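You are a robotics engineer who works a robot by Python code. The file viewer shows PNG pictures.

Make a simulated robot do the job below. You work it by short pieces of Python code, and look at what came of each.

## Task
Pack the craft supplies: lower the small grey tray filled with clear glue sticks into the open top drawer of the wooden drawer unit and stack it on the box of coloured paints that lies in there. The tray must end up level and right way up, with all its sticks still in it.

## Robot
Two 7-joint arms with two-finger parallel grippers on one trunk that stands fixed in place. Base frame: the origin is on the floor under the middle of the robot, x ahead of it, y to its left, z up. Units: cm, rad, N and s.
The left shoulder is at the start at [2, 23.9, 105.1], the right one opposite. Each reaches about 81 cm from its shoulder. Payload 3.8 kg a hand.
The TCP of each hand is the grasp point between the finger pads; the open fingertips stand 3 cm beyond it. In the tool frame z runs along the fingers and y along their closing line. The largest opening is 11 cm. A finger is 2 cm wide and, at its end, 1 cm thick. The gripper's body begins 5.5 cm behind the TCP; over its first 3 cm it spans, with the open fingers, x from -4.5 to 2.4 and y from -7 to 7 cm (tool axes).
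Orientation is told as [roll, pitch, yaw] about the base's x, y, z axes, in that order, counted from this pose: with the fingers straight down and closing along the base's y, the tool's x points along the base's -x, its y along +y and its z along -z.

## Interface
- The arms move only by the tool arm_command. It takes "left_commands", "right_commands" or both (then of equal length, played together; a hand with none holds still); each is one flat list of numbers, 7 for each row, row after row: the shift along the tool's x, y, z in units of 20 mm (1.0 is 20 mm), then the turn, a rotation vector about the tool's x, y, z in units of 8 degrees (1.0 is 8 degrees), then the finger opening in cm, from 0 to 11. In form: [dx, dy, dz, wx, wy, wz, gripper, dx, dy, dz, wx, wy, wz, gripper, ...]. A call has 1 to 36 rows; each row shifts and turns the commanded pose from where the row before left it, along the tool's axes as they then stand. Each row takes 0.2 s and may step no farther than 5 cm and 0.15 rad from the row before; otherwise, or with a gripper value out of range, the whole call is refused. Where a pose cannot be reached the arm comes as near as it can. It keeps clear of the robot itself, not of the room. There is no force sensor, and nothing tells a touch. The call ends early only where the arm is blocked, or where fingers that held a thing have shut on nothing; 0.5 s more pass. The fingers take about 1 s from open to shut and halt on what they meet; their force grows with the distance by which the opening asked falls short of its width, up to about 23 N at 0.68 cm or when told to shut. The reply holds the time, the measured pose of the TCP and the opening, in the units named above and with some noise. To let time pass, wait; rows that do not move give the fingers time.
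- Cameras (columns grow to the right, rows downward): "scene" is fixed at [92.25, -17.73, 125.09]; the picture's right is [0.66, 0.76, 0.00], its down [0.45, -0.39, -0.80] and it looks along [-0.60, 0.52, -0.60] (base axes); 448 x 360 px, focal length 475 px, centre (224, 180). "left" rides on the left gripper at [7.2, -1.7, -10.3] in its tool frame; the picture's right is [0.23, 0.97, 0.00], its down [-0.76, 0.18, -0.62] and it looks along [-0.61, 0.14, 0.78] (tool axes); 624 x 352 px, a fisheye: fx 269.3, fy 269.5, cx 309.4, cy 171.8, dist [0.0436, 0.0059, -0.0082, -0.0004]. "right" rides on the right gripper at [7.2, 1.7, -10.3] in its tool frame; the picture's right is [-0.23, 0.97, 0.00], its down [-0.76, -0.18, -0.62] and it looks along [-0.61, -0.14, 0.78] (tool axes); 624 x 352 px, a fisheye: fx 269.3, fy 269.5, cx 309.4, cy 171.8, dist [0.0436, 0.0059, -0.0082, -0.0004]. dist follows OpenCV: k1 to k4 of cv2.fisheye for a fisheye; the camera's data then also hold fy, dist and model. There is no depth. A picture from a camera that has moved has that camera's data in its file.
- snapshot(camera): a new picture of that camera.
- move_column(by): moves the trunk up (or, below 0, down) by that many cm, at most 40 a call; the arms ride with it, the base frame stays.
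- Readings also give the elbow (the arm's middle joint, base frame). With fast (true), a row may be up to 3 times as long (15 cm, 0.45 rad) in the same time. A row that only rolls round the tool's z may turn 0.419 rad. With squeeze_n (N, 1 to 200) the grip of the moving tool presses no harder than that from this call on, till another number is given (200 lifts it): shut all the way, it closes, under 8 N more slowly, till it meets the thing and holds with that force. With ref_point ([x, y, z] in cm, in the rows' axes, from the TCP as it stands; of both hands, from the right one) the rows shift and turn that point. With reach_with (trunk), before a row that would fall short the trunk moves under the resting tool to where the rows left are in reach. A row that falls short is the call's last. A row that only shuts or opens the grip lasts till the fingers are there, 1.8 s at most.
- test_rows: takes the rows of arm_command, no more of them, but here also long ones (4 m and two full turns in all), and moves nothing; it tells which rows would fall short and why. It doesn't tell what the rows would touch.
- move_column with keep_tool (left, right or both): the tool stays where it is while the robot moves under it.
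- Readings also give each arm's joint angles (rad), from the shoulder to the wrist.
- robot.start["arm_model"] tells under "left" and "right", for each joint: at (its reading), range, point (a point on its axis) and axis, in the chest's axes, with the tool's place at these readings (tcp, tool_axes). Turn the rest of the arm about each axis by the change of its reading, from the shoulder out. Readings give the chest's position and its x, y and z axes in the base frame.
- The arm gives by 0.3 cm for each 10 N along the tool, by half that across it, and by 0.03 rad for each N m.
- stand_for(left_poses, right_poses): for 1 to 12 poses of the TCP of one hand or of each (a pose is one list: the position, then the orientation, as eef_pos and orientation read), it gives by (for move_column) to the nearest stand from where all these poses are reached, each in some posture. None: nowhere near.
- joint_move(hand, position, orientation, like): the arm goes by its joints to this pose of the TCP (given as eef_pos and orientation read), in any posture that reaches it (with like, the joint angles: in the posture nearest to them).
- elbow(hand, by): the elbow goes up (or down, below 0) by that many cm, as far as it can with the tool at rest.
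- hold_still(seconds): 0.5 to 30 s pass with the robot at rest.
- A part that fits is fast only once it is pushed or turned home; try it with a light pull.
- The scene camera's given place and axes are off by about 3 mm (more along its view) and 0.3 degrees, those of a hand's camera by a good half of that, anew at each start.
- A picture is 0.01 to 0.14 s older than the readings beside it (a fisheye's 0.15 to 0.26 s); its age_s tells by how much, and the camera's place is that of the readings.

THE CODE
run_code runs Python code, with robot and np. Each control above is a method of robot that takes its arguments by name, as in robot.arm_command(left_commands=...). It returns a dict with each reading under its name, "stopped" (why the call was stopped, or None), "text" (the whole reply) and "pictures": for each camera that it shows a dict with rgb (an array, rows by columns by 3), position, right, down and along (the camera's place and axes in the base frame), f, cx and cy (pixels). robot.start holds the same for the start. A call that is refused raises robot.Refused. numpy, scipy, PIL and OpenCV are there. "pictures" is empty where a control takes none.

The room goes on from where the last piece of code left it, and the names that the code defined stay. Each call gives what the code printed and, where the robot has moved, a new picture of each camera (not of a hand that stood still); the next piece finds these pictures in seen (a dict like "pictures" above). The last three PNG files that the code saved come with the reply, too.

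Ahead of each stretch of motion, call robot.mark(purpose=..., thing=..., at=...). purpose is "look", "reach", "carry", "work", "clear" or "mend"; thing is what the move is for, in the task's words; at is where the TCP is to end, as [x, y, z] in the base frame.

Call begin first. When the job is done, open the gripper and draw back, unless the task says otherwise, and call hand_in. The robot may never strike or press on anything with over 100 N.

Request:
begin()

```text
The code runs in /workdir/runs/start0.
clock: 0.0
left_eef_pos: [40.42, 38.72, 97.06]
left_orientation: [0.001, 0.0, 0.0]
left_grip_width: 11.0
left_joint angles: [-0.452, 2.189, 0.415, 1.829, 2.084, -1.335, 0.464]
left_elbow: [12.82, 49.53, 122.0]
right_eef_pos: [42.15, -1.03, 96.12]
right_orientation: [0.0, 0.0, 0.002]
right_grip_width: 11.0
right_joint angles: [1.583, 0.227, -1.279, 1.607, -1.546, 1.864, -1.756]
right_elbow: [34.06, -28.43, 106.4]
trunk travel left (down, up): [-14.8, 42.2]
chest position: [-0.11, -0.05, 105.22]
chest axes: [[1.0, 0.0, 0.0], [0.0, 1.0, 0.0], [0.0, 0.0, 1.0]]
at 0 s; pictures: scene, right, left
```

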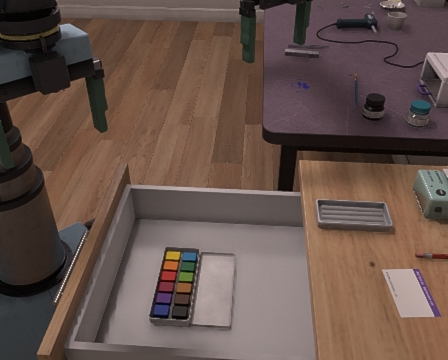

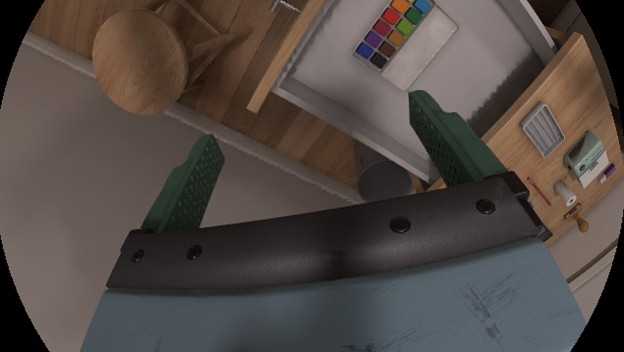

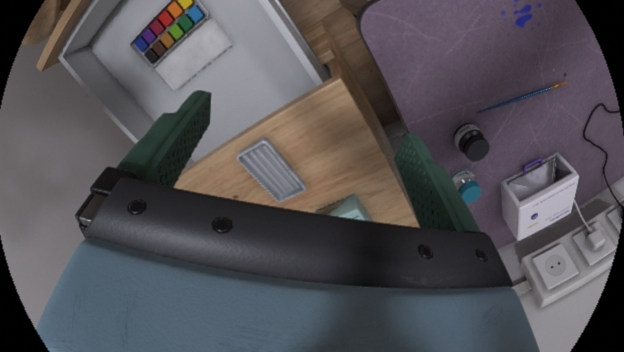

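```python
import cv2
from PIL import Image
P=robot.start['pictures']
for k,v in P.items():
    print(k,{a:b for a,b in v.items() if a!='rgb'})
print(robot.start['arm_model'])
def crop(p,box,s,name):
    im=Image.fromarray(p['rgb']).crop(box); im=im.resize((im.width*s,im.height*s),Image.BICUBIC); im.save(name)
crop(P['scene'],(0,0,448,360),3,'a.png')
crop(P['left'],(0,0,624,352),2,'b.png')
crop(P['right'],(0,0,624,352),2,'c.png')
```

```text
scene {'position': array([ 92.25, -17.73, 125.09]), 'right': array([0.6552, 0.7555, 0.    ]), 'down': array([ 0.4548, -0.3945, -0.7984]), 'along': array([-0.6032,  0.5231, -0.6021]), 'f': 475.3, 'cx': 224.0, 'cy': 180.0, 'age_s': 0.031}
right {'position': array([ 34.87,   0.81, 106.37]), 'right': array([2.259e-01, 9.741e-01, 3.000e-04]), 'down': array([ 0.7612, -0.1767,  0.624 ]), 'along': array([ 0.6079, -0.1407, -0.7815]), 'f': 269.3, 'cx': 309.4, 'cy': 171.8, 'fy': 269.5, 'dist': array([ 0.0436,  0.0059, -0.0082, -0.0004]), 'model': 'fisheye', 'age_s': 0.204}
left {'position': array([ 33.1 ,  37.02, 107.41]), 'right': array([-2.284e-01,  9.736e-01,  9.000e-04]), 'down': array([0.7614, 0.1782, 0.6232]), 'along': array([ 0.6066,  0.1431, -0.782 ]), 'f': 269.3, 'cx': 309.4, 'cy': 171.8, 'fy': 269.5, 'dist': array([ 0.0436,  0.0059, -0.0082, -0.0004]), 'model': 'fisheye', 'age_s': 0.236}
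{'left': {'at': [-0.45169, 2.18934, 0.41574, 1.82858, 2.0841, -1.33553, 0.46373], 'range': [[-1.15192, 2.96706], [-0.40143, 2.56563], [-2.56563, 2.56563], [0.03491, 2.51327], [-2.86234, 2.86234], [-2.00713, 2.00713], [-3.00197, 3.00197]], 'point': [[2.0, 16.98, 0.0], [2.0, 23.88, 0.0], [4.45, 31.76, 5.05], [13.02, 49.46, 16.51], [22.76, 47.47, 15.71], [40.37, 38.69, 11.0], [40.37, 38.69, 5.5]], 'axis': [[0.0, -1.0, 0.0], [0.8997, 0.0, -0.4365], [-0.2531, -0.8147, -0.5217], [0.0381, 0.5304, -0.8469], [-0.8702, 0.4342, 0.2328], [-0.4466, -0.8947, -0.0007], [-0.0007, -0.0004, 1.0]], 'slides': [False, False, False, False, False, False, False], 'tcp': [40.38, 38.7, -8.0], 'tool_axes': [[-1.0, -0.0008, -0.0007], [-0.0008, 1.0, 0.0004], [0.0007, 0.0004, -1.0]]}, 'right': {'at': [1.58354, 0.22707, -1.28002, 1.60815, -1.54636, 1.86384, -1.7551], 'range': [[-1.15192, 2.96706], [-0.40143, 2.56563], [-2.56563, 2.56563], [0.03491, 2.51327], [-2.86234, 2.86234], [-2.00713, 2.00713], [-3.00197, 3.00197]], 'point': [[2.0, -16.98, 0.0], [2.0, -23.88, 0.0], [11.42, -26.06, 0.12], [34.04, -28.38, 1.26], [38.61, -19.98, 4.08], [42.16, -0.93, 9.92], [42.16, -0.93, 4.42]], 'axis': [[0.0, -1.0, 0.0], [0.0128, 0.0, -0.9999], [0.9742, -0.2252, 0.0125], [-0.0769, -0.2794, 0.9571], [0.1754, 0.9412, 0.2888], [-0.9831, 0.1833, 0.0], [0.0, -0.0001, -1.0]], 'slides': [False, False, False, False, False, False, False], 'tcp': [42.16, -0.94, -9.08], 'tool_axes': [[-1.0, 0.0001, 0.0], [0.0001, 1.0, -0.0001], [0.0, -0.0001, -1.0]]}}
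at 0 s; pictures: a.png, b.png, c.png
```

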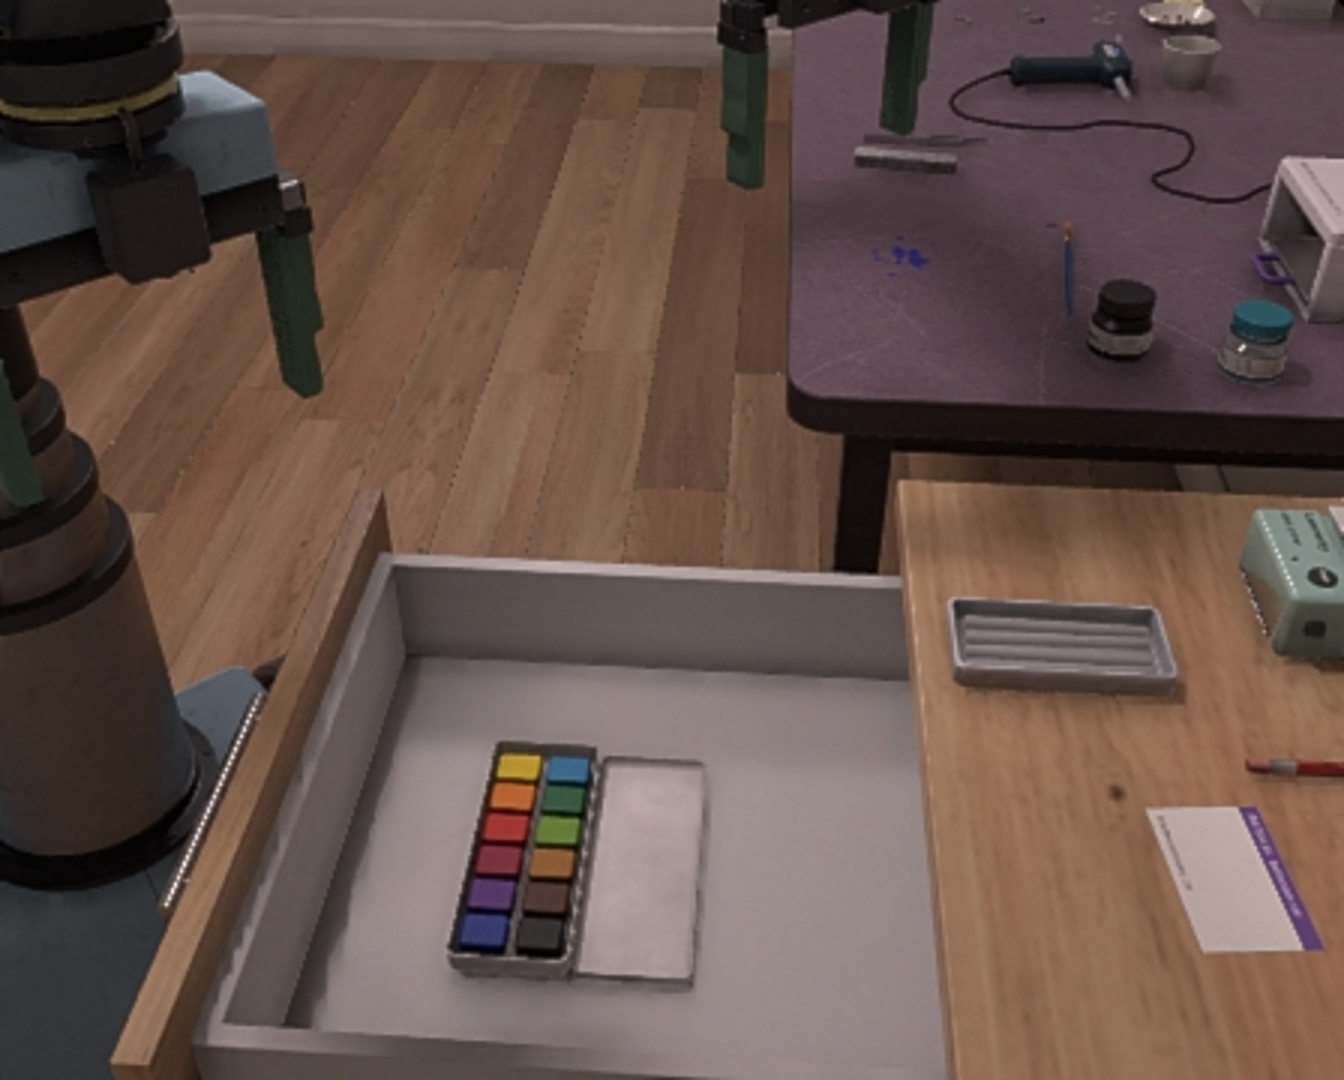

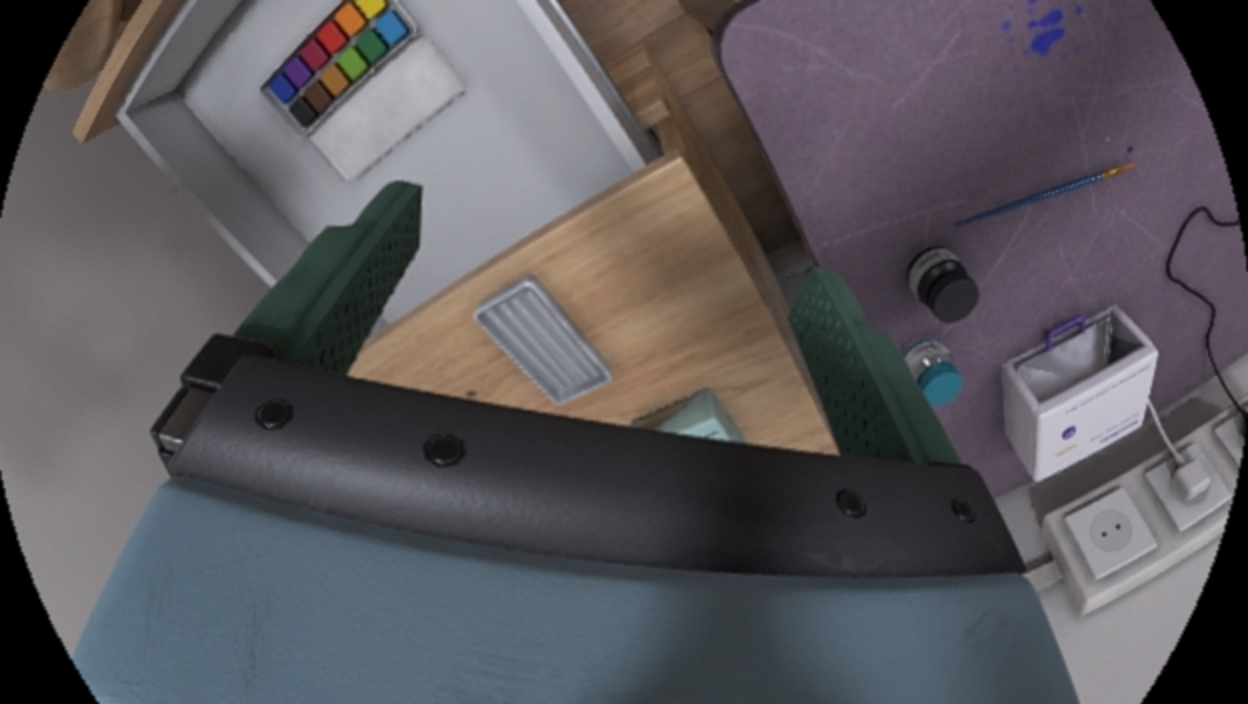

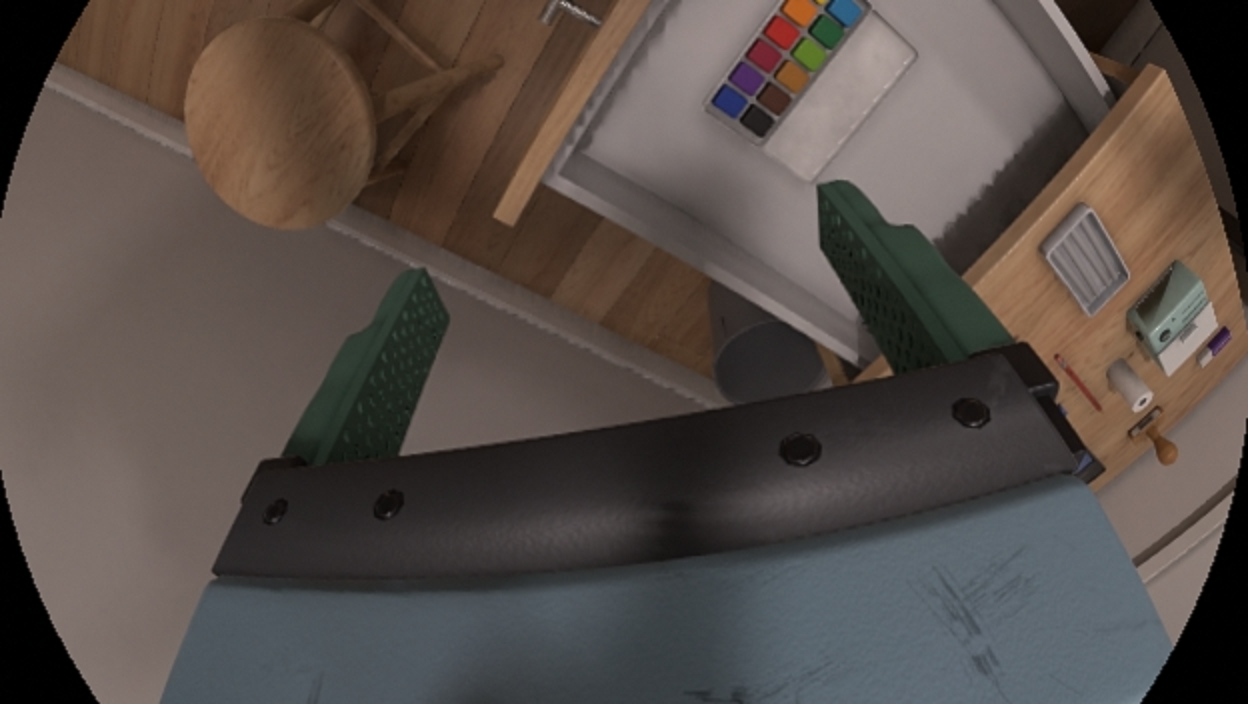

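```python
def avg(cam,n=8):
    L=[robot.snapshot(camera=cam)['pictures'][cam] for i in range(n)]
    p=dict(L[-1]); p['rgb']=np.mean([l['rgb'].astype(float) for l in L],0).round().astype(np.uint8)
    for k in ('position','right','down','along'): p[k]=np.mean([l[k] for l in L],0)
    return p
A={c:avg(c) for c in ('scene','left','right')}
def tile(items,name):
    ims=[]
    for p,box,s in items:
        im=Image.fromarray(p['rgb']).crop(box); im=im.resize((im.width*s,im.height*s),Image.BICUBIC); ims.append(im)
    W=sum(i.width for i in ims);H=max(i.height for i in ims)
    o=Image.new('RGB',(W,H));x=0
    for i in ims:o.paste(i,(x,0));x+=i.width
    o.save(name)
tile([(A['scene'],(305,185,405,245),10)],'a.png')
tile([(A['left'],(225,125,325,215),10)],'b.png')
tile([(A['right'],(505,90,585,170),10)],'c.png')
```

```text
at 0 s; pictures: a.png, b.png, c.png
```

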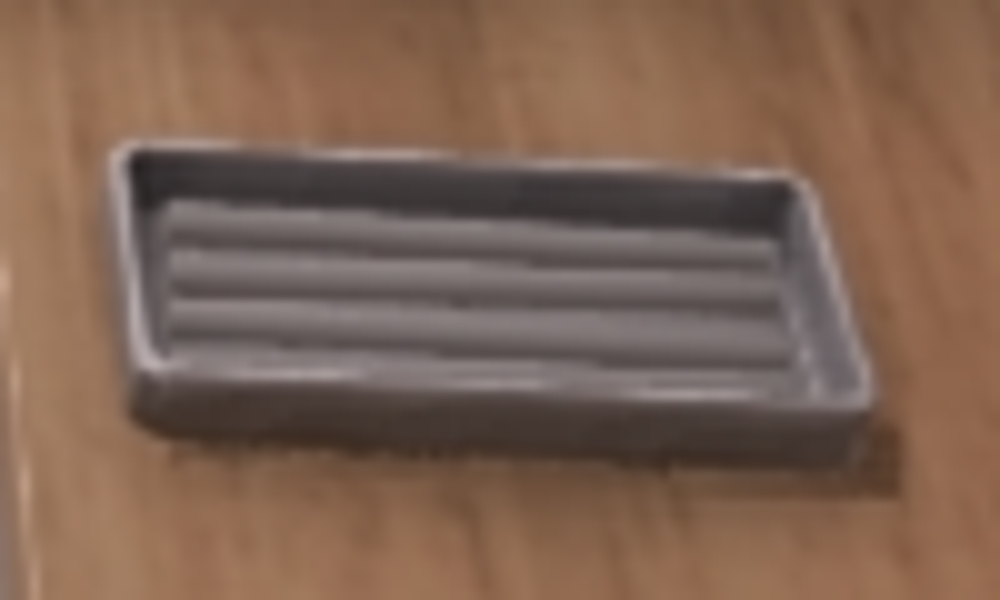

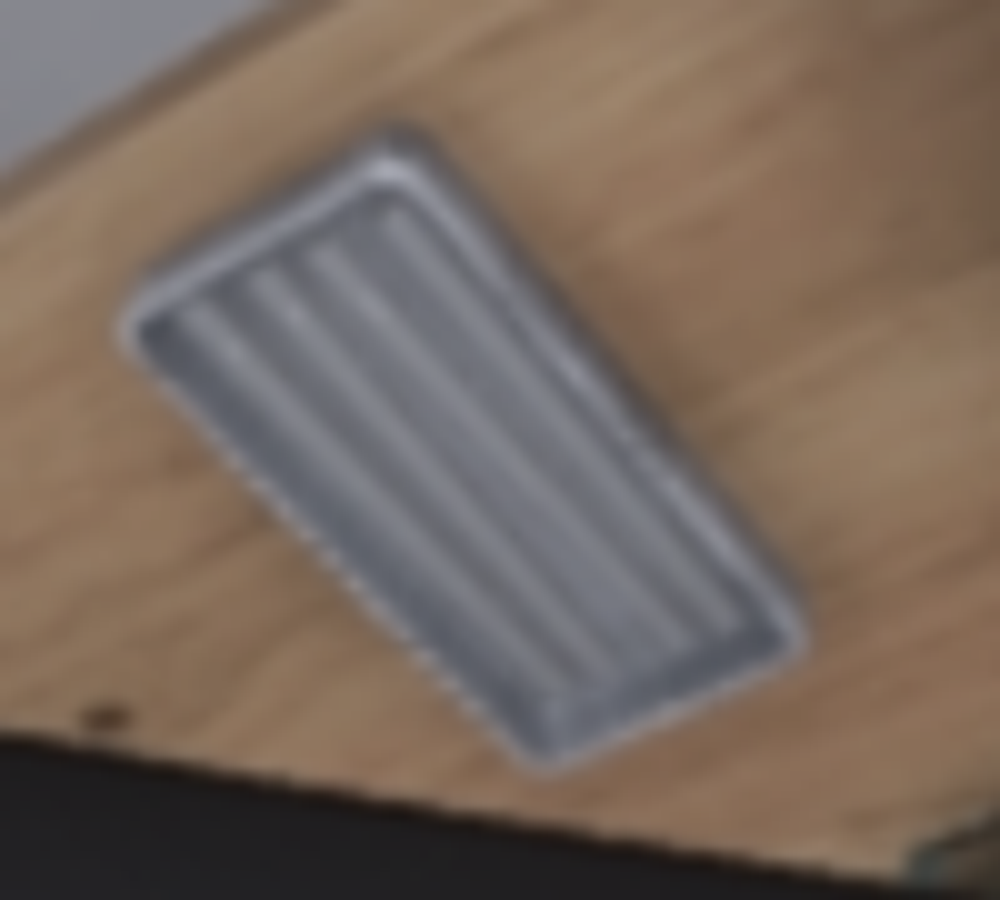

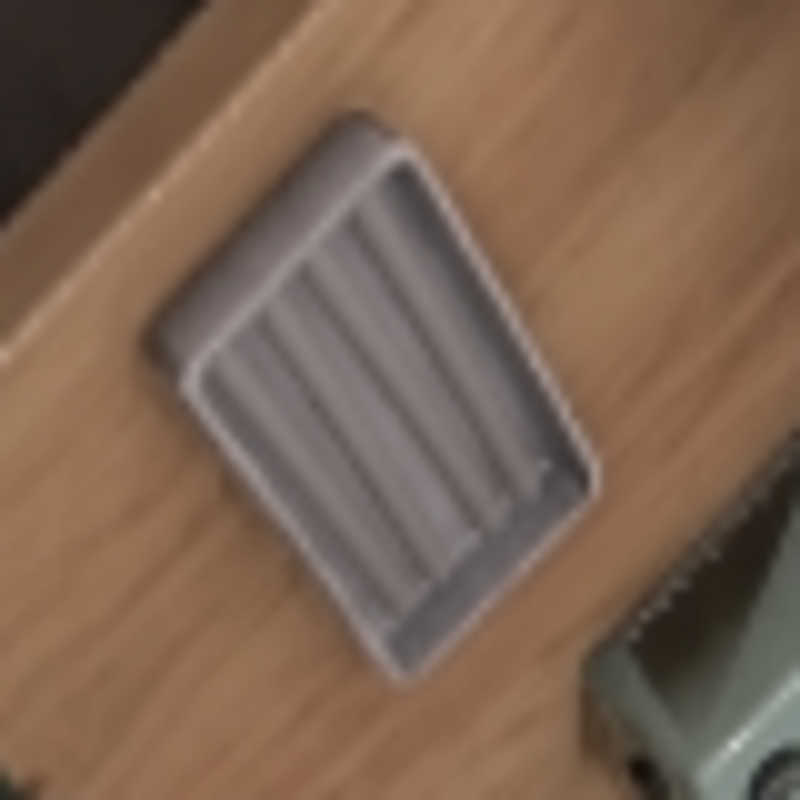

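```python
def ray(p,u,v):
    if p.get('model')=='fisheye':
        K=np.array([[p['f'],0,p['cx']],[0,p['fy'],p['cy']],[0,0,1.]])
        x,y=cv2.fisheye.undistortPoints(np.array([[[u,v]]],float),K,np.array(p['dist'],float))[0,0]
    else:
        x=(u-p['cx'])/p['f'];y=(v-p['cy'])/p['f']
    d=x*np.array(p['right'])+y*np.array(p['down'])+np.array(p['along'])
    return np.array(p['position'],float),d/np.linalg.norm(d)
def proj(p,X):
    X=np.atleast_2d(X)-p['position']
    x=X@p['right'];y=X@p['down'];z=X@p['along']
    if p.get('model')=='fisheye':
        r=np.hypot(x,y)+1e-9;t=np.arctan2(r,z);k=p['dist']
        td=t*(1+k[0]*t**2+k[1]*t**4+k[2]*t**6+k[3]*t**8)
        return np.c_[p['f']*td*x/r+p['cx'],p['fy']*td*y/r+p['cy']]
    return np.c_[p['f']*x/z+p['cx'],p['f']*y/z+p['cy']]
def tri(obs):
    M=np.zeros((3,3));b=np.zeros(3)
    R=[ray(*o) for o in obs]
    for o,d in R:
        N=np.eye(3)-np.outer(d,d);M+=N;b+=N@o
    X=np.linalg.solve(M,b)
    return X,[round(float(np.linalg.norm(np.cross(X-o,d))),2) for o,d in R]
def onz(p,u,v,z):
    o,d=ray(p,u,v);return o+d*(z-o[2])/d[2]
def un(box,s,x,y): return (box[0]+x/s-.5,box[1]+y/s-.5)
np.set_printoptions(precision=2,suppress=True)
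S=[(115,145),(803,178),(873,410),(143,372)]
L=[(390,152),(806,640),(545,778),(115,325)]
Rr=[(403,146),(600,483),(402,688),(183,383)]
T=[]
for s,l,r in zip(S,L,Rr):
    obs=[(A['scene'],*un((305,185),10,*s)),(A['left'],*un((225,125),10,*l)),(A['right'],*un((505,90),10,*r))]
    X,e=tri(obs);T.append(X);print(X,e,tri(obs[1:])[0])
T=np.array(T);print(T.mean(0),[np.linalg.norm(T[i]-T[i-1]) for i in range(4)])
tile([(A['scene'],(140,235,250,340),9)],'a.png')
tile([(A['left'],(120,0,240,100),9)],'b.png')
tile([(A['right'],(345,0,465,100),9)],'c.png')
```

```text
[55.04 35.26 73.73] [0.07, 0.16, 0.16] [54.92 35.2  73.91]
[63.16 43.45 73.61] [0.09, 0.17, 0.14] [62.92 43.29 73.84]
[67.29 39.52 73.6 ] [0.12, 0.02, 0.11] [67.2  39.52 73.73]
[59.08 31.33 73.68] [0.12, 0.07, 0.17] [58.98 31.33 73.85]
[61.14 37.39 73.65] [np.float64(5.641959413863413), np.float64(11.531172631010497), np.float64(5.7005772425991905), np.float64(11.595579122403702)]
at 0 s; pictures: a.png, b.png, c.png
```

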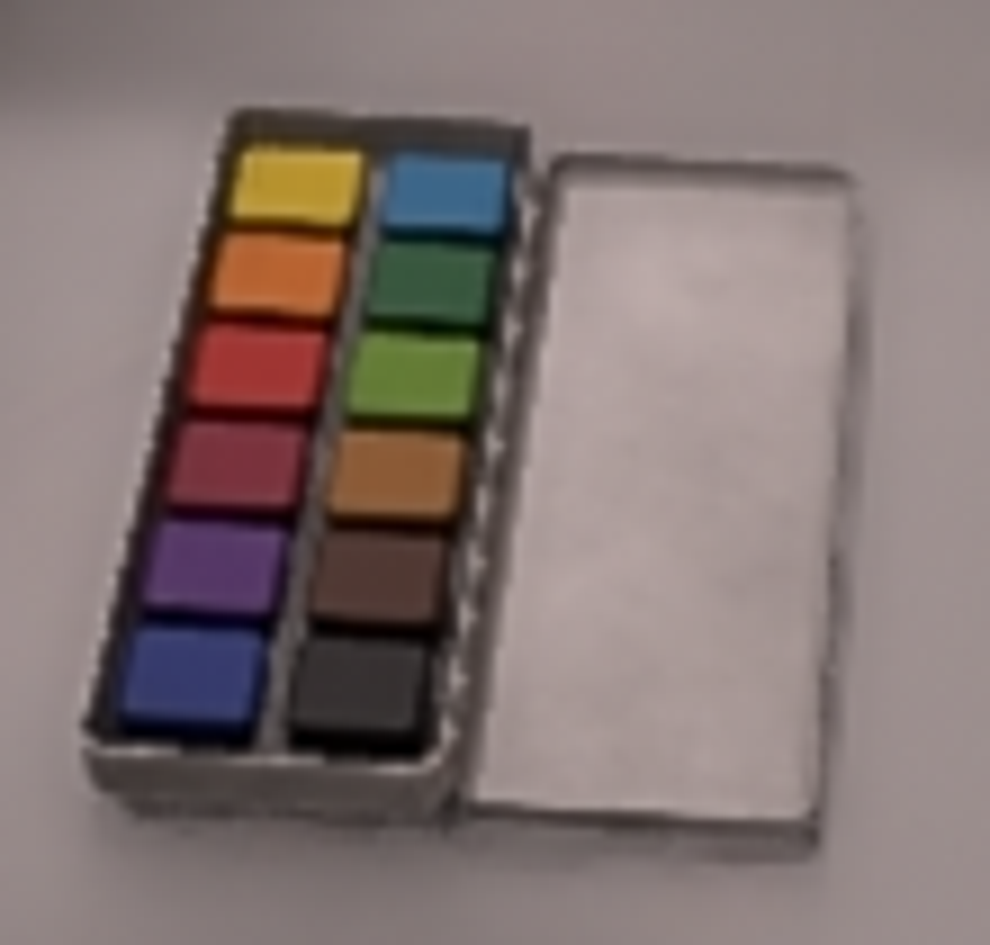

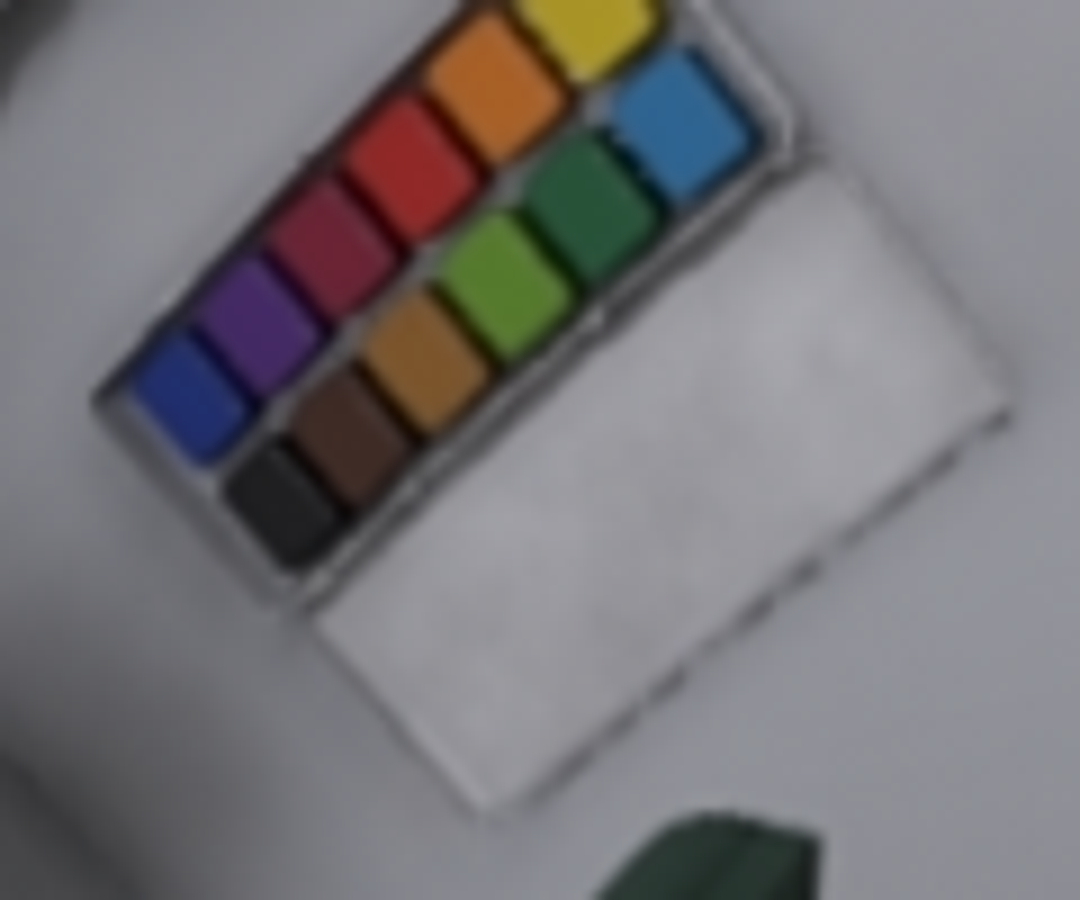

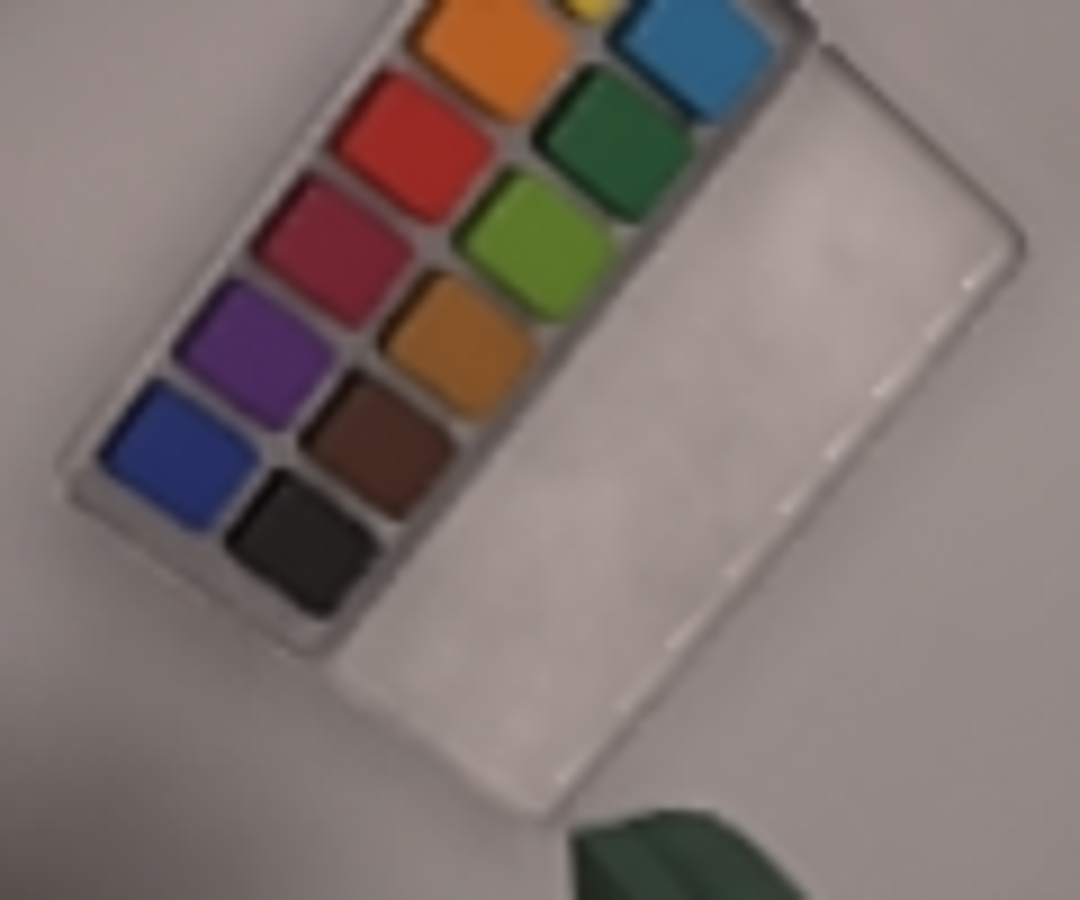

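```python
def t3(name,s,l,r):
    obs=[]
    if s: obs.append((A['scene'],*un((140,235),9,*s)))
    if l: obs.append((A['left'],*un((120,0),9,*l)))
    if r: obs.append((A['right'],*un((345,0),9,*r)))
    X,e=tri(obs);print(name,X,e);return X
pans={}
for n,s,l,r in [('red',(258,365),(413,168),(415,147)),('crim',(237,465),(333,249),(338,251)),('purple',(214,568),(259,326),(258,353)),('dblue',(192,675),(191,398),(182,457)),
 ('lblue',(447,192),(682,127),(697,42)),('dgreen',(432,280),(592,207),(620,143)),('lgreen',(414,375),(506,285),(541,246)),('ochre',(397,474),(424,360),(462,347)),('brown',(380,576),(350,432),(383,445)),('black',(362,686),(281,502),(305,542))]:
    pans[n]=t3(n,s,l,r)
b1=t3('rim nearL',(82,738),(93,400),(58,482))
b2=t3('rim nearR',(438,768),(277,608),(318,660))
b3=t3('rim farR',(532,125),(793,130),(815,32))
t3('lid farR',(860,175),(1012,405),(1028,245))
t3('lid nearR',(820,825),(490,822),(543,822))
for n,q in [('farL',(232,105)),('nearL',(82,738)),('nearR',(438,768)),('farR',(532,125))]:
    print(n,onz(A['scene'],*un((140,235),9,*q),b3[2]))
def tf(name,s,l,r):
    obs=[]
    if s: obs.append((A['scene'],*un((0,0),3,*s)))
    if l: obs.append((A['left'],*un((0,0),2,*l)))
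    if r: obs.append((A['right'],*un((0,0),2,*r)))
    X,e=tri(obs);print(name,X,e);return X
tf('top corner',(902,481),(680,156),(1163,70))
tf('knot',(1117,793),(471,394),None)
tf('drawer near corner',(200,1042),(120,116),(548,182))
tf('front near',(113,1063),(76,133),(494,214))
tf('floor near corner',None,(182,92),(581,152))
```

```text
red [41.9  12.85 59.89] [0.18, 0.07, 0.11]
crim [43.69 11.08 59.87] [0.2, 0.06, 0.15]
purple [45.43  9.31 59.83] [0.19, 0.07, 0.14]
dblue [47.18  7.57 59.78] [0.19, 0.04, 0.16]
lblue [40.57 18.61 59.86] [0.15, 0.09, 0.08]
dgreen [42.34 16.86 59.89] [0.15, 0.08, 0.08]
lgreen [44.12 15.07 59.88] [0.17, 0.07, 0.11]
ochre [45.88 13.28 59.86] [0.16, 0.03, 0.13]
brown [47.61 11.54 59.81] [0.13, 0.02, 0.12]
black [49.35  9.78 59.7 ] [0.12, 0.0, 0.12]
rim nearL [47.23  5.14 60.02] [0.2, 0.12, 0.11]
rim nearR [51.78  9.7  59.82] [0.12, 0.04, 0.15]
rim farR [40.45 20.96 60.13] [0.13, 0.09, 0.12]
lid farR [45.35 25.8  59.22] [0.06, 0.12, 0.09]
lid nearR [56.66 14.51 58.82] [0.07, 0.09, 0.08]
farL [35.7  16.41 60.13]
nearL [47.2   4.93 60.13]
nearR [51.98  9.44 60.13]
farR [40.35 20.87 60.13]
top corner [43.85 43.86 72.  ] [0.15, 0.16, 0.02]
knot [69.44 31.38 72.04] [0.04, 0.04]
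drawer near corner [48.61 -8.46 66.42] [0.48, 0.19, 0.31]
front near [ 49.23 -12.41  69.33] [0.32, 0.26, 0.11]
floor near corner [48.87 -6.11 58.92] [0.4, 0.4]
at 0 s; pictures: none, as the robot has not moved
```

```python
from scipy.spatial.transform import Rotation as Ro, Slerp
from scipy.interpolate import CubicSpline, PchipInterpolator
R0=np.diag([-1.,1,-1])
def Rm(o): return Ro.from_euler('xyz',o).as_matrix()@R0
def rows_from(p0,o0,poses):
    p=np.array(p0,float);R=Rm(o0);out=[]
    for q,o,g in poses:
        Rn=Rm(o);q=np.array(q,float)
        out+=list(R.T@(q-p)/2)+list(Ro.from_matrix(R.T@Rn).as_rotvec()/np.radians(8))+[g]
        p,R=q,Rn
    return [float(x) for x in out]
def ease(n):
    t=np.arange(1,n+1)/n;return t*t*(3-2*t)
def bez(Pts,t):
    Q=[np.array(x,float) for x in Pts]
    while len(Q)>1: Q=[a*(1-t)+b*t for a,b in zip(Q[:-1],Q[1:])]
    return Q[0]
st=robot.start
p0=st['left_eef_pos'];o0=st['left_orientation']
d=(T[1]-T[0]+T[2]-T[3]);yawT=np.arctan2(d[1],d[0]);print(np.degrees(yawT))
G=np.array([61.1,37.37,75.4])
print(robot.stand_for(left_poses=[[*G,0,0,yawT],[G[0],G[1],80,0,0,yawT],[43.85,13,63.4,0,0,-np.pi/4]])['text'])
poses=[([G[0],G[1],80],[0,0,yawT],8.5),(G,[0,0,yawT],8.5),([G[0],G[1],79],[0,0,yawT],8.5),([50,23,78],[0,0,-.2],8.5),([43.85,13,67],[0,0,-np.pi/4],8.5),([43.85,13,63.4],[0,0,-np.pi/4],8.5)]
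print(robot.test_rows(left_commands=rows_from(p0,o0,poses))['text'])
```

```text
45.1102199082386
by: None
left hand would fall short: row 1, 2, 3, 4, 5, 6 (row 1: joint 1, 2 at its end (1 is at the shoulder); short by 6.1 cm and 0.192 rad; another posture of the arm reaches the last pose; with reach_with the robot looks for a place from which the rows are in reach)
at 0 s; pictures: scene
```

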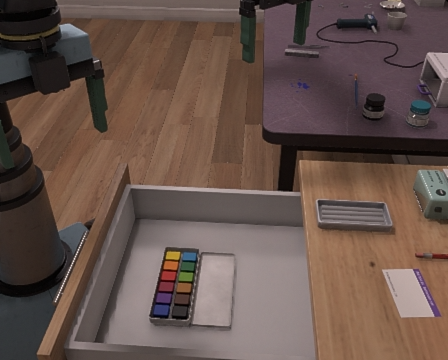

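```python
from scipy.optimize import least_squares
AM=st['arm_model']
def fk(h,q,chest=np.array([-.05,-.03,105.15]),pts=False):
    m=AM[h];R=np.eye(3);t=np.zeros(3);J=[]
    for i in range(7):
        a=np.array(m['axis'][i]);a/=np.linalg.norm(a);p=np.array(m['point'][i])
        J.append(R@p+t+chest)
        Ri=Ro.from_rotvec(a*(q[i]-m['at'][i])).as_matrix()
        t=R@(p-Ri@p)+t;R=R@Ri
    X=R@np.array(m['tcp'])+t+chest;Rt=R@np.array(m['tool_axes']).T
    return (X,Rt,np.array(J)) if pts else (X,Rt)
def ik(h,p,o,q0,dz=0,w=0.02):
    rg=np.array(AM[h]['range']);Rt=Rm(o);ch=np.array([-.05,-.03,105.15+dz])
    def f(q):
        X,R=fk(h,q,ch);return np.r_[X-p,30*Ro.from_matrix(R@Rt.T).as_rotvec(),w*(q-q0)]
    r=least_squares(f,np.clip(q0,rg[:,0]+1e-3,rg[:,1]-1e-3),bounds=(rg[:,0],rg[:,1]),max_nfev=60)
    return r.x,np.linalg.norm(r.fun[:6])
for nm,ps in [('grasp',[[*G,0,0,yawT]]),('grasp flip',[[*G,0,0,yawT-np.pi]]),('hover',[[G[0],G[1],80,0,0,yawT]]),('place',[[43.85,13,63.4,0,0,-np.pi/4]]),('place flip',[[43.85,13,63.4,0,0,3*np.pi/4]])]:
    print(nm,robot.stand_for(left_poses=ps)['text'],'| right',robot.stand_for(right_poses=ps)['text'])
rng=np.random.default_rng(0);rg=np.array(AM['left']['range'])
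for dz in (0,-6,-12):
  for k in range(6):
    q0=np.array(AM['left']['at']) if k==0 else rng.uniform(rg[:,0],rg[:,1])
    q,e=ik('left',G,[0,0,yawT],q0,dz)
    print(dz,q,round(e,2),fk('left',q,pts=True)[2][3]+[0,0,dz])
```

```text
grasp by: None | right by: None
grasp flip by: None | right by: None
hover by: None | right by: None
place by: 0.0 | right by: -10.0
place flip by: 0.0 | right by: -10.0
0 [-1.15  2.57  0.41  1.24  2.34 -0.82  0.97] 7.42 [ 28.34  40.42 113.93]
0 [ 1.54  0.41 -2.24  0.48  2.18 -1.25  0.77] 0.0 [ 32.4   34.46 102.29]
0 [ 1.59  0.1   2.55  0.48 -2.5  -1.19  0.41] 0.0 [ 33.93  28.56 103.24]
0 [ 1.45 -0.    1.81  0.48 -1.73 -1.35  0.31] 0.0 [ 33.87  26.61 100.48]
0 [-1.15  2.57  0.03  1.31  0.29  0.47  3.  ] 15.6 [ 27.9   41.34 113.47]
0 [ 1.48  0.01  1.95  0.48 -1.87 -1.32  0.32] 0.0 [ 33.94  26.81 101.08]
-6 [-1.15  2.57  0.53  1.12  2.31 -1.01  0.96] 4.9 [ 28.43  40.17 108.14]
-6 [-1.15  2.57  0.53  1.12 -0.83  1.01 -2.19] 4.9 [ 28.43  40.17 108.14]
-6 [ 1.37  0.5  -1.15  0.62 -1.94  1.61 -2.28] 0.0 [31.2  36.88 94.34]
-6 [ 1.35 -0.04  1.08  0.62 -1.05 -1.65  0.28] 0.0 [33.79 25.24 93.42]
-6 [ 1.19  0.27 -0.1   0.62  0.2  -1.81  0.63] 0.0 [31.98 32.03 90.22]
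-6 [ 1.48  0.21  0.68  0.03  2.48  1.53 -2.59] 1.04 [33.15 32.49 98.55]
-12 [-1.15  2.57  0.67  1.01  2.25 -1.2   0.95] 3.21 [ 28.51  39.88 102.43]
-12 [ 1.42  0.49 -1.    0.64  1.08 -1.75  0.86] 0.0 [31.48 36.82 90.33]
-12 [ 1.62 -0.26  1.64  1.1   1.57  1.5   3.  ] 5.16 [33.81 18.26 94.64]
-12 [ 1.55  0.4  -0.1   0.03 -2.86  1.59  3.  ] 18.46 [31.78 36.24 95.39]
-12 [ 1.34  0.42 -0.65  0.64  0.75 -1.84  0.79] 0.0 [31.84 35.41 88.55]
-12 [ 1.62 -0.26  1.64  1.1   1.57  1.5   3.  ] 5.16 [33.81 18.26 94.64]
at 0 s; pictures: scene
```

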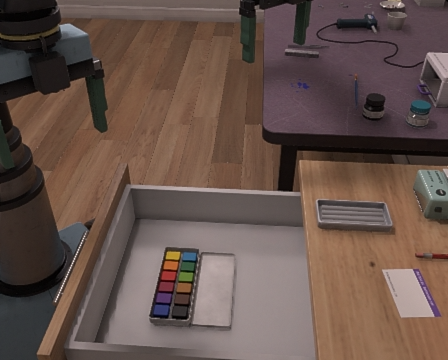

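```python
qs=np.array(AM['left']['at'])
def tcp_for(c,tipz,tilt,yaw):
    o=[0,-tilt,yaw];z=Rm(o)[:,2]
    # pad point 0.6 cm above the tip is over the centre c
    p=np.array([c[0],c[1],0])-2.4*z;p[2]=tipz-3*z[2]
    return p,o
B=np.array([43.85,13.0])
for td in (10,15,20):
    t=np.radians(td)
    g,og=tcp_for(G,72.5,t,yawT);b,ob=tcp_for(B,60.5,t,-np.pi/4)
    h=g+[0,0,6]
    print(td,Rm(og)[:,2],g,b,robot.stand_for(left_poses=[[*h,*og],[*g,*og],[*b,*ob]])['text'])
    for q3 in (-0.4,-0.8,-1.2,-1.6,-2.0):
        q,e=ik('left',h,og,np.array([1.2,.6,q3,1,-q3+.2,-1.3,.8]))
        path=[fk('left',qs+(q-qs)*s) for s in np.linspace(0,1,21)]
        X=np.array([p[0] for p in path]);u=(h-X[0])/np.linalg.norm(h-X[0])
        dev=np.linalg.norm(np.cross(X-X[0],u),axis=1)
        qb,eb=ik('left',b,ob,q)
        print('  ',q,round(e,2),'dev',dev.max().round(1),X[dev.argmax()],'minz',X[:,2].min().round(1),'elb',fk('left',q,pts=True)[2][3],'place',qb,round(eb,2))
```

```text
10 [ 0.12  0.12 -0.98] [60.81 37.07 75.45] [43.56 13.29 63.45] by: -10.0
   [ 1.13  0.5  -0.68  0.96  0.71 -1.72  0.94] 0.0 dev 25.4 [40.05 61.53 84.65] minz 76.4 elb [29.24 37.75 94.65] place [ 0.7   0.54 -1.08  1.66  0.82 -1.41  0.15] 0.0
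   [ 1.22  0.58 -0.96  0.96  0.94 -1.63  1.02] 0.0 dev 24.5 [39.75 59.93 83.37] minz 75.9 elb [29.12 39.48 97.05] place [ 0.87  0.59 -1.33  1.66  0.94 -1.28  0.25] 0.0
   [ 1.36  0.63 -1.3   0.96  1.2  -1.51  1.09] 0.0 dev 23.6 [39.47 57.96 81.55] minz 74.8 elb [ 29.17  40.67 100.23] place [ 1.07  0.61 -1.61  1.66  1.06 -1.13  0.36] 0.0
   [ 1.51  0.65 -1.62  0.96  1.42 -1.39  1.12] 0.0 dev 23.0 [38.15 56.99 82.04] minz 73.4 elb [ 29.39  40.93 103.22] place [ 1.25  0.59 -1.87  1.66  1.15 -0.98  0.44] 0.0
   [ 1.63  0.63 -1.89  0.96  1.62 -1.28  1.12] 0.0 dev 22.6 [38.01 55.12 80.12] minz 72.0 elb [ 29.68  40.56 105.72] place [ 1.39  0.54 -2.07  1.66  1.23 -0.85  0.51] 0.0
15 [ 0.18  0.18 -0.97] [60.66 36.93 75.4 ] [43.41 13.44 63.4 ] by: -10.0
   [ 1.06  0.51 -0.64  1.07  0.61 -1.72  0.97] 0.0 dev 24.9 [40.02 60.98 84.74] minz 76.6 elb [28.41 38.1  93.1 ] place [ 0.64  0.57 -1.04  1.71  0.79 -1.33  0.13] 0.0
   [ 1.19  0.61 -0.97  1.07  0.88 -1.61  1.09] 0.0 dev 23.9 [39.62 59.31 83.46] minz 76.1 elb [28.32 40.4  96.26] place [ 0.84  0.64 -1.33  1.71  0.91 -1.18  0.27] 0.0
   [ 1.34  0.67 -1.31  1.07  1.12 -1.49  1.17] 0.0 dev 23.2 [39.34 57.52 81.79] minz 75.1 elb [28.45 41.68 99.83] place [ 1.06  0.66 -1.63  1.71  1.   -1.03  0.39] 0.0
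   [ 1.52  0.68 -1.66  1.07  1.34 -1.35  1.22] 0.0 dev 22.6 [38.09 56.46 82.13] minz 73.7 elb [ 28.76  41.93 103.43] place [ 1.27  0.63 -1.91  1.71  1.08 -0.88  0.5 ] 0.0
   [ 1.6   0.67 -1.82  1.07  1.45 -1.28  1.23] 0.0 dev 22.3 [38.05 55.42 81.03] minz 72.9 elb [ 28.96  41.71 105.09] place [ 1.36  0.59 -2.04  1.71  1.11 -0.8   0.56] 0.0
20 [ 0.24  0.24 -0.94] [60.52 36.79 75.32] [43.27 13.58 63.32] by: -10.0
   [ 1.01  0.53 -0.64  1.17  0.55 -1.71  1.02] 0.0 dev 24.5 [39.95 60.43 84.56] minz 76.6 elb [27.62 38.52 91.95] place [ 0.6   0.62 -1.04  1.75  0.77 -1.23  0.14] 0.0
   [ 1.14  0.63 -0.95  1.17  0.79 -1.6   1.14] 0.0 dev 23.7 [39.5  58.97 83.47] minz 76.2 elb [27.62 40.98 95.34] place [ 0.81  0.69 -1.33  1.75  0.86 -1.09  0.28] 0.0
   [ 1.32  0.7  -1.31  1.17  1.03 -1.47  1.25] 0.0 dev 23.0 [39.18 57.26 81.86] minz 75.3 elb [27.84 42.42 99.38] place [ 1.05  0.7  -1.65  1.75  0.93 -0.93  0.43] 0.0
   [ 1.48  0.71 -1.62  1.17  1.21 -1.35  1.31] 0.0 dev 22.5 [39.1  55.47 80.15] minz 74.1 elb [ 28.17  42.69 102.75] place [ 1.24  0.67 -1.9   1.75  0.98 -0.8   0.55] 0.0
   [ 1.61  0.7  -1.84  1.17  1.35 -1.25  1.34] 0.0 dev 22.1 [37.95 55.12 81.01] minz 73.1 elb [ 28.5   42.39 105.26] place [ 1.36  0.63 -2.08  1.75  1.   -0.7   0.65] 0.0
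at 0 s; pictures: scene
```

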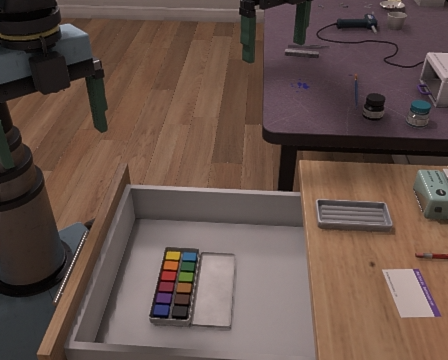

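```python
for td in (10,15,20,30):
    t=np.radians(td)
    g,og=tcp_for(G,72.5,t,yawT);b,ob=tcp_for(B,60.5,t,-np.pi/4)
    print(td,robot.test_rows(left_commands=rows_from(p0,o0,[(g+[0,0,6],og,9),(g,og,9)]))['text'])
    print('   ',[robot.stand_for(left_poses=[[*x,*o]])['text'] for x,o in ((g+[0,0,14],og),(g+[0,0,6],og),(g,og),(b,ob))])
tf('black cap',(1127,292),(955,298),None)
tf('teal cap',(1262,312),(941,385),None)
tf('brush tip',(1068,222),(1134,166),None)
tf('blot',(908,258),(1045,32),None)
tf('white box corner',(1283,160),(1157,350),None)
tf('punch top',(1258,512),(712,391),(1203,283))
```

```text
10 left hand would fall short: row 1, 2 (row 1: joint 1, 2 at its end (1 is at the shoulder); short by 3.4 cm and 0.105 rad; another posture of the arm reaches the last pose; with reach_with the robot looks for a place from which the rows are in reach)
    ['by: 0.0', 'by: 0.0', 'by: -10.0', 'by: 0.0']
15 left hand would fall short: row 1, 2 (row 1: joint 1, 2 at its end (1 is at the shoulder); short by 2.6 cm and 0.087 rad; another posture of the arm reaches the last pose; with reach_with the robot looks for a place from which the rows are in reach)
    ['by: 0.0', 'by: 0.0', 'by: -10.0', 'by: 0.0']
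20 left hand would fall short: row 1, 2 (row 1: joint 1, 2 at its end (1 is at the shoulder); short by 2.0 cm and 0.07 rad; another posture of the arm reaches the last pose; with reach_with the robot looks for a place from which the rows are in reach)
    ['by: 0.0', 'by: 0.0', 'by: -10.0', 'by: 0.0']
30 left hand would fall short: row 1, 2 (row 1: joint 1, 2 at its end (1 is at the shoulder); short by 1.6 cm and 0.052 rad; another posture of the arm reaches the last pose; with reach_with the robot looks for a place from which the rows are in reach)
    ['by: 0.0', 'by: 0.0', 'by: -10.0', 'by: 0.0']
black cap [45.51 64.1  79.48] [0.15, 0.15]
teal cap [53.2  68.38 79.42] [0.26, 0.26]
brush tip [30.84 78.5  75.5 ] [0.04, 0.04]
blot [26.35 63.95 75.22] [0.03, 0.03]
white box corner [42.77 88.09 81.83] [0.05, 0.05]
punch top [62.87 52.46 75.65] [0.7, 1.73, 1.11]
at 0 s; pictures: scene
```

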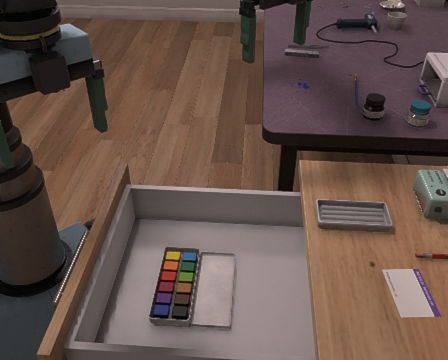

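```python
tilt=np.radians(15)
g,og=tcp_for(G,72.5,tilt,yawT);b,ob=tcp_for(B,60.5,tilt,-np.pi/4)
for back in (12,15,18):
  h=g-back*Rm(og)[:,2]
  for q3 in (-0.8,-1.2,-1.5):
    q,e=ik('left',h,og,np.array([1.3,.6,q3,1,-q3+.2,-1.3,.8]))
    path=[fk('left',qs+(q-qs)*s) for s in np.linspace(0,1,21)]
    X=np.array([p[0] for p in path]);u=(h-X[0])/np.linalg.norm(h-X[0])
    dev=np.linalg.norm(np.cross(X-X[0],u),axis=1)
    tips=np.array([p[0]+p[1]@np.array([0,s*6.5,3]) for p in path for s in (-1,1)])
    qg,eg=ik('left',g,og,q);qb,eb=ik('left',b,ob,qg)
    print(back,h,q,round(e,2),'dev',dev.max().round(1),X[dev.argmax()],'minz',X[:,2].min().round(1),'tip',tips[tips[:,2].argmin()],qg,qb)
```

```text
12 [58.47 34.73 86.99] [ 1.25  0.67 -0.99  1.26  0.95 -1.76  1.2 ] 0.0 dev 21.3 [38.92 56.54 85.54] minz 80.5 tip [43.25 51.88 76.72] [ 1.13  0.59 -1.04  1.    0.89 -1.47  1.1 ] [ 0.88  0.65 -1.38  1.71  0.92 -1.16  0.29]
12 [58.47 34.73 86.99] [ 1.43  0.73 -1.31  1.26  1.17 -1.62  1.28] 0.0 dev 20.7 [38.84 55.03 84.36] minz 79.8 tip [41.13 51.6  75.81] [ 1.27  0.64 -1.36  1.    1.11 -1.36  1.17] [ 1.08  0.66 -1.65  1.71  1.01 -1.02  0.4 ]
12 [58.47 34.73 86.99] [ 1.58  0.74 -1.58  1.26  1.32 -1.5   1.32] 0.0 dev 20.3 [38.94 53.54 83.11] minz 78.9 tip [41.37 49.15 74.76] [ 1.39  0.65 -1.61  1.    1.28 -1.26  1.21] [ 1.23  0.63 -1.86  1.71  1.07 -0.9   0.49]
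15 [57.92 34.18 89.89] [ 1.31  0.68 -1.01  1.29  1.   -1.81  1.23] 0.0 dev 20.2 [38.81 55.78 86.45] minz 82.3 tip [41.08 53.23 78.46] [ 1.14  0.6  -1.07  1.    0.91 -1.46  1.11] [ 0.9   0.65 -1.41  1.71  0.93 -1.14  0.3 ]
15 [57.92 34.18 89.89] [ 1.48  0.73 -1.32  1.29  1.2  -1.67  1.3 ] 0.0 dev 19.6 [38.8  54.34 85.4 ] minz 81.7 tip [41.21 50.85 77.59] [ 1.28  0.64 -1.38  1.    1.12 -1.35  1.18] [ 1.09  0.66 -1.67  1.71  1.01 -1.01  0.41]
15 [57.92 34.18 89.89] [ 1.61  0.75 -1.53  1.29  1.32 -1.58  1.32] 0.0 dev 19.3 [38.92 53.18 84.48] minz 81.0 tip [41.44 48.94 76.82] [ 1.37  0.65 -1.58  1.    1.26 -1.28  1.21] [ 1.21  0.64 -1.84  1.71  1.06 -0.92  0.47]
18 [57.37 33.63 92.78] [ 1.4   0.69 -1.07  1.32  1.07 -1.84  1.26] 0.0 dev 18.8 [40.12 53.77 85.85] minz 83.9 tip [41.14 52.13 79.98] [ 1.17  0.62 -1.15  1.    0.96 -1.43  1.13] [ 0.95  0.66 -1.47  1.71  0.95 -1.11  0.33]
18 [57.37 33.63 92.78] [ 1.53  0.73 -1.32  1.32  1.23 -1.73  1.31] 0.0 dev 18.3 [38.8  53.77 86.43] minz 83.4 tip [41.31 50.22 79.32] [ 1.28  0.64 -1.39  1.    1.13 -1.35  1.18] [ 1.1   0.66 -1.68  1.71  1.01 -1.01  0.41]
18 [57.37 33.63 92.78] [ 1.63  0.75 -1.48  1.32  1.33 -1.65  1.33] 0.0 dev 18.1 [38.92 52.85 85.74] minz 83.0 tip [39.51 50.77 78.68] [ 1.36  0.65 -1.55  1.    1.24 -1.29  1.21] [ 1.2   0.64 -1.81  1.71  1.05 -0.93  0.47]
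at 0 s; pictures: none, as the robot has not moved
```

```python
h=g-18*Rm(og)[:,2]
robot.mark(purpose='reach',thing='small grey tray of glue sticks',at=[float(x) for x in g])
try:
    r=robot.joint_move(hand='left',position=[float(x) for x in h],orientation=[float(x) for x in og],like=[1.4,.69,-1.07,1.32,1.07,-1.84,1.26])
    print(r['text'])
except robot.Refused as e: print('refused',e)
```

```text
clock: 4.0
left_eef_pos: [57.37, 33.57, 92.9]
left_orientation: [0.001, -0.259, 0.787]
left_grip_width: 11.0
left_joint angles: [1.368, 0.681, -1.018, 1.318, 1.033, -1.861, 1.244]
left_elbow: [28.55, 42.17, 101.22]
right_eef_pos: [42.16, -1.03, 96.12]
right_orientation: [0.0, 0.0, 0.002]
right_grip_width: 11.0
right_joint angles: [1.583, 0.227, -1.279, 1.607, -1.546, 1.864, -1.756]
right_elbow: [34.06, -28.43, 106.4]
trunk travel left (down, up): [-14.8, 42.2]
chest position: [-0.1, -0.05, 105.21]
chest axes: [[1.0, 0.0, -0.0001], [0.0, 1.0, 0.0], [0.0001, 0.0, 1.0]]
at 4 s; pictures: scene, left
```

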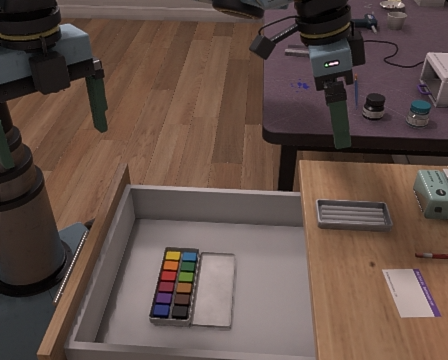

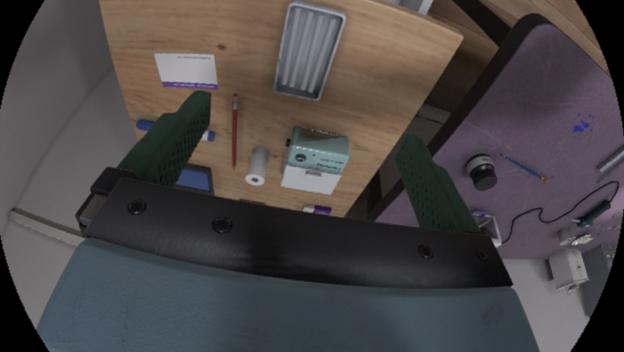

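```python
L1=avg('left');S1=avg('scene')
def overlay(p,box,s,polys,name):
    im=np.array(Image.fromarray(p['rgb']).crop(box).resize(((box[2]-box[0])*s,(box[3]-box[1])*s),Image.BICUBIC))
    for X,c in polys:
        X=np.array(X);Y=np.vstack([np.linspace(X[i-1],X[i],12) for i in range(len(X))])
        uv=(proj(p,Y)+.5-np.array(box[:2]))*s
        cv2.polylines(im,[uv.round().astype(np.int32)],True,c,1)
    Image.fromarray(im).save(name)
Tb=T.copy();Tb[:,2]=72
overlay(L1,(255,0,365,110),9,[(T,(255,0,0)),(Tb,(0,255,0))],'a.png')
tile([(S1,(300,60,380,160),9)],'b.png')
overlay(S1,(305,185,405,245),10,[(T,(255,0,0)),(Tb,(0,255,0))],'c.png')
poses=[(g,og,8.5),(g+[0,0,3],og,8.5),([50,23,77],[0,-tilt,-.1],8.5),(b+[0,0,3],ob,8.5),(b,ob,8.5)]
print(robot.test_rows(left_commands=rows_from(r['left_eef_pos'],r['left_orientation'],poses))['text'])
```

```text
every row is in reach
at 4 s; pictures: scene, a.png, b.png, c.png
```

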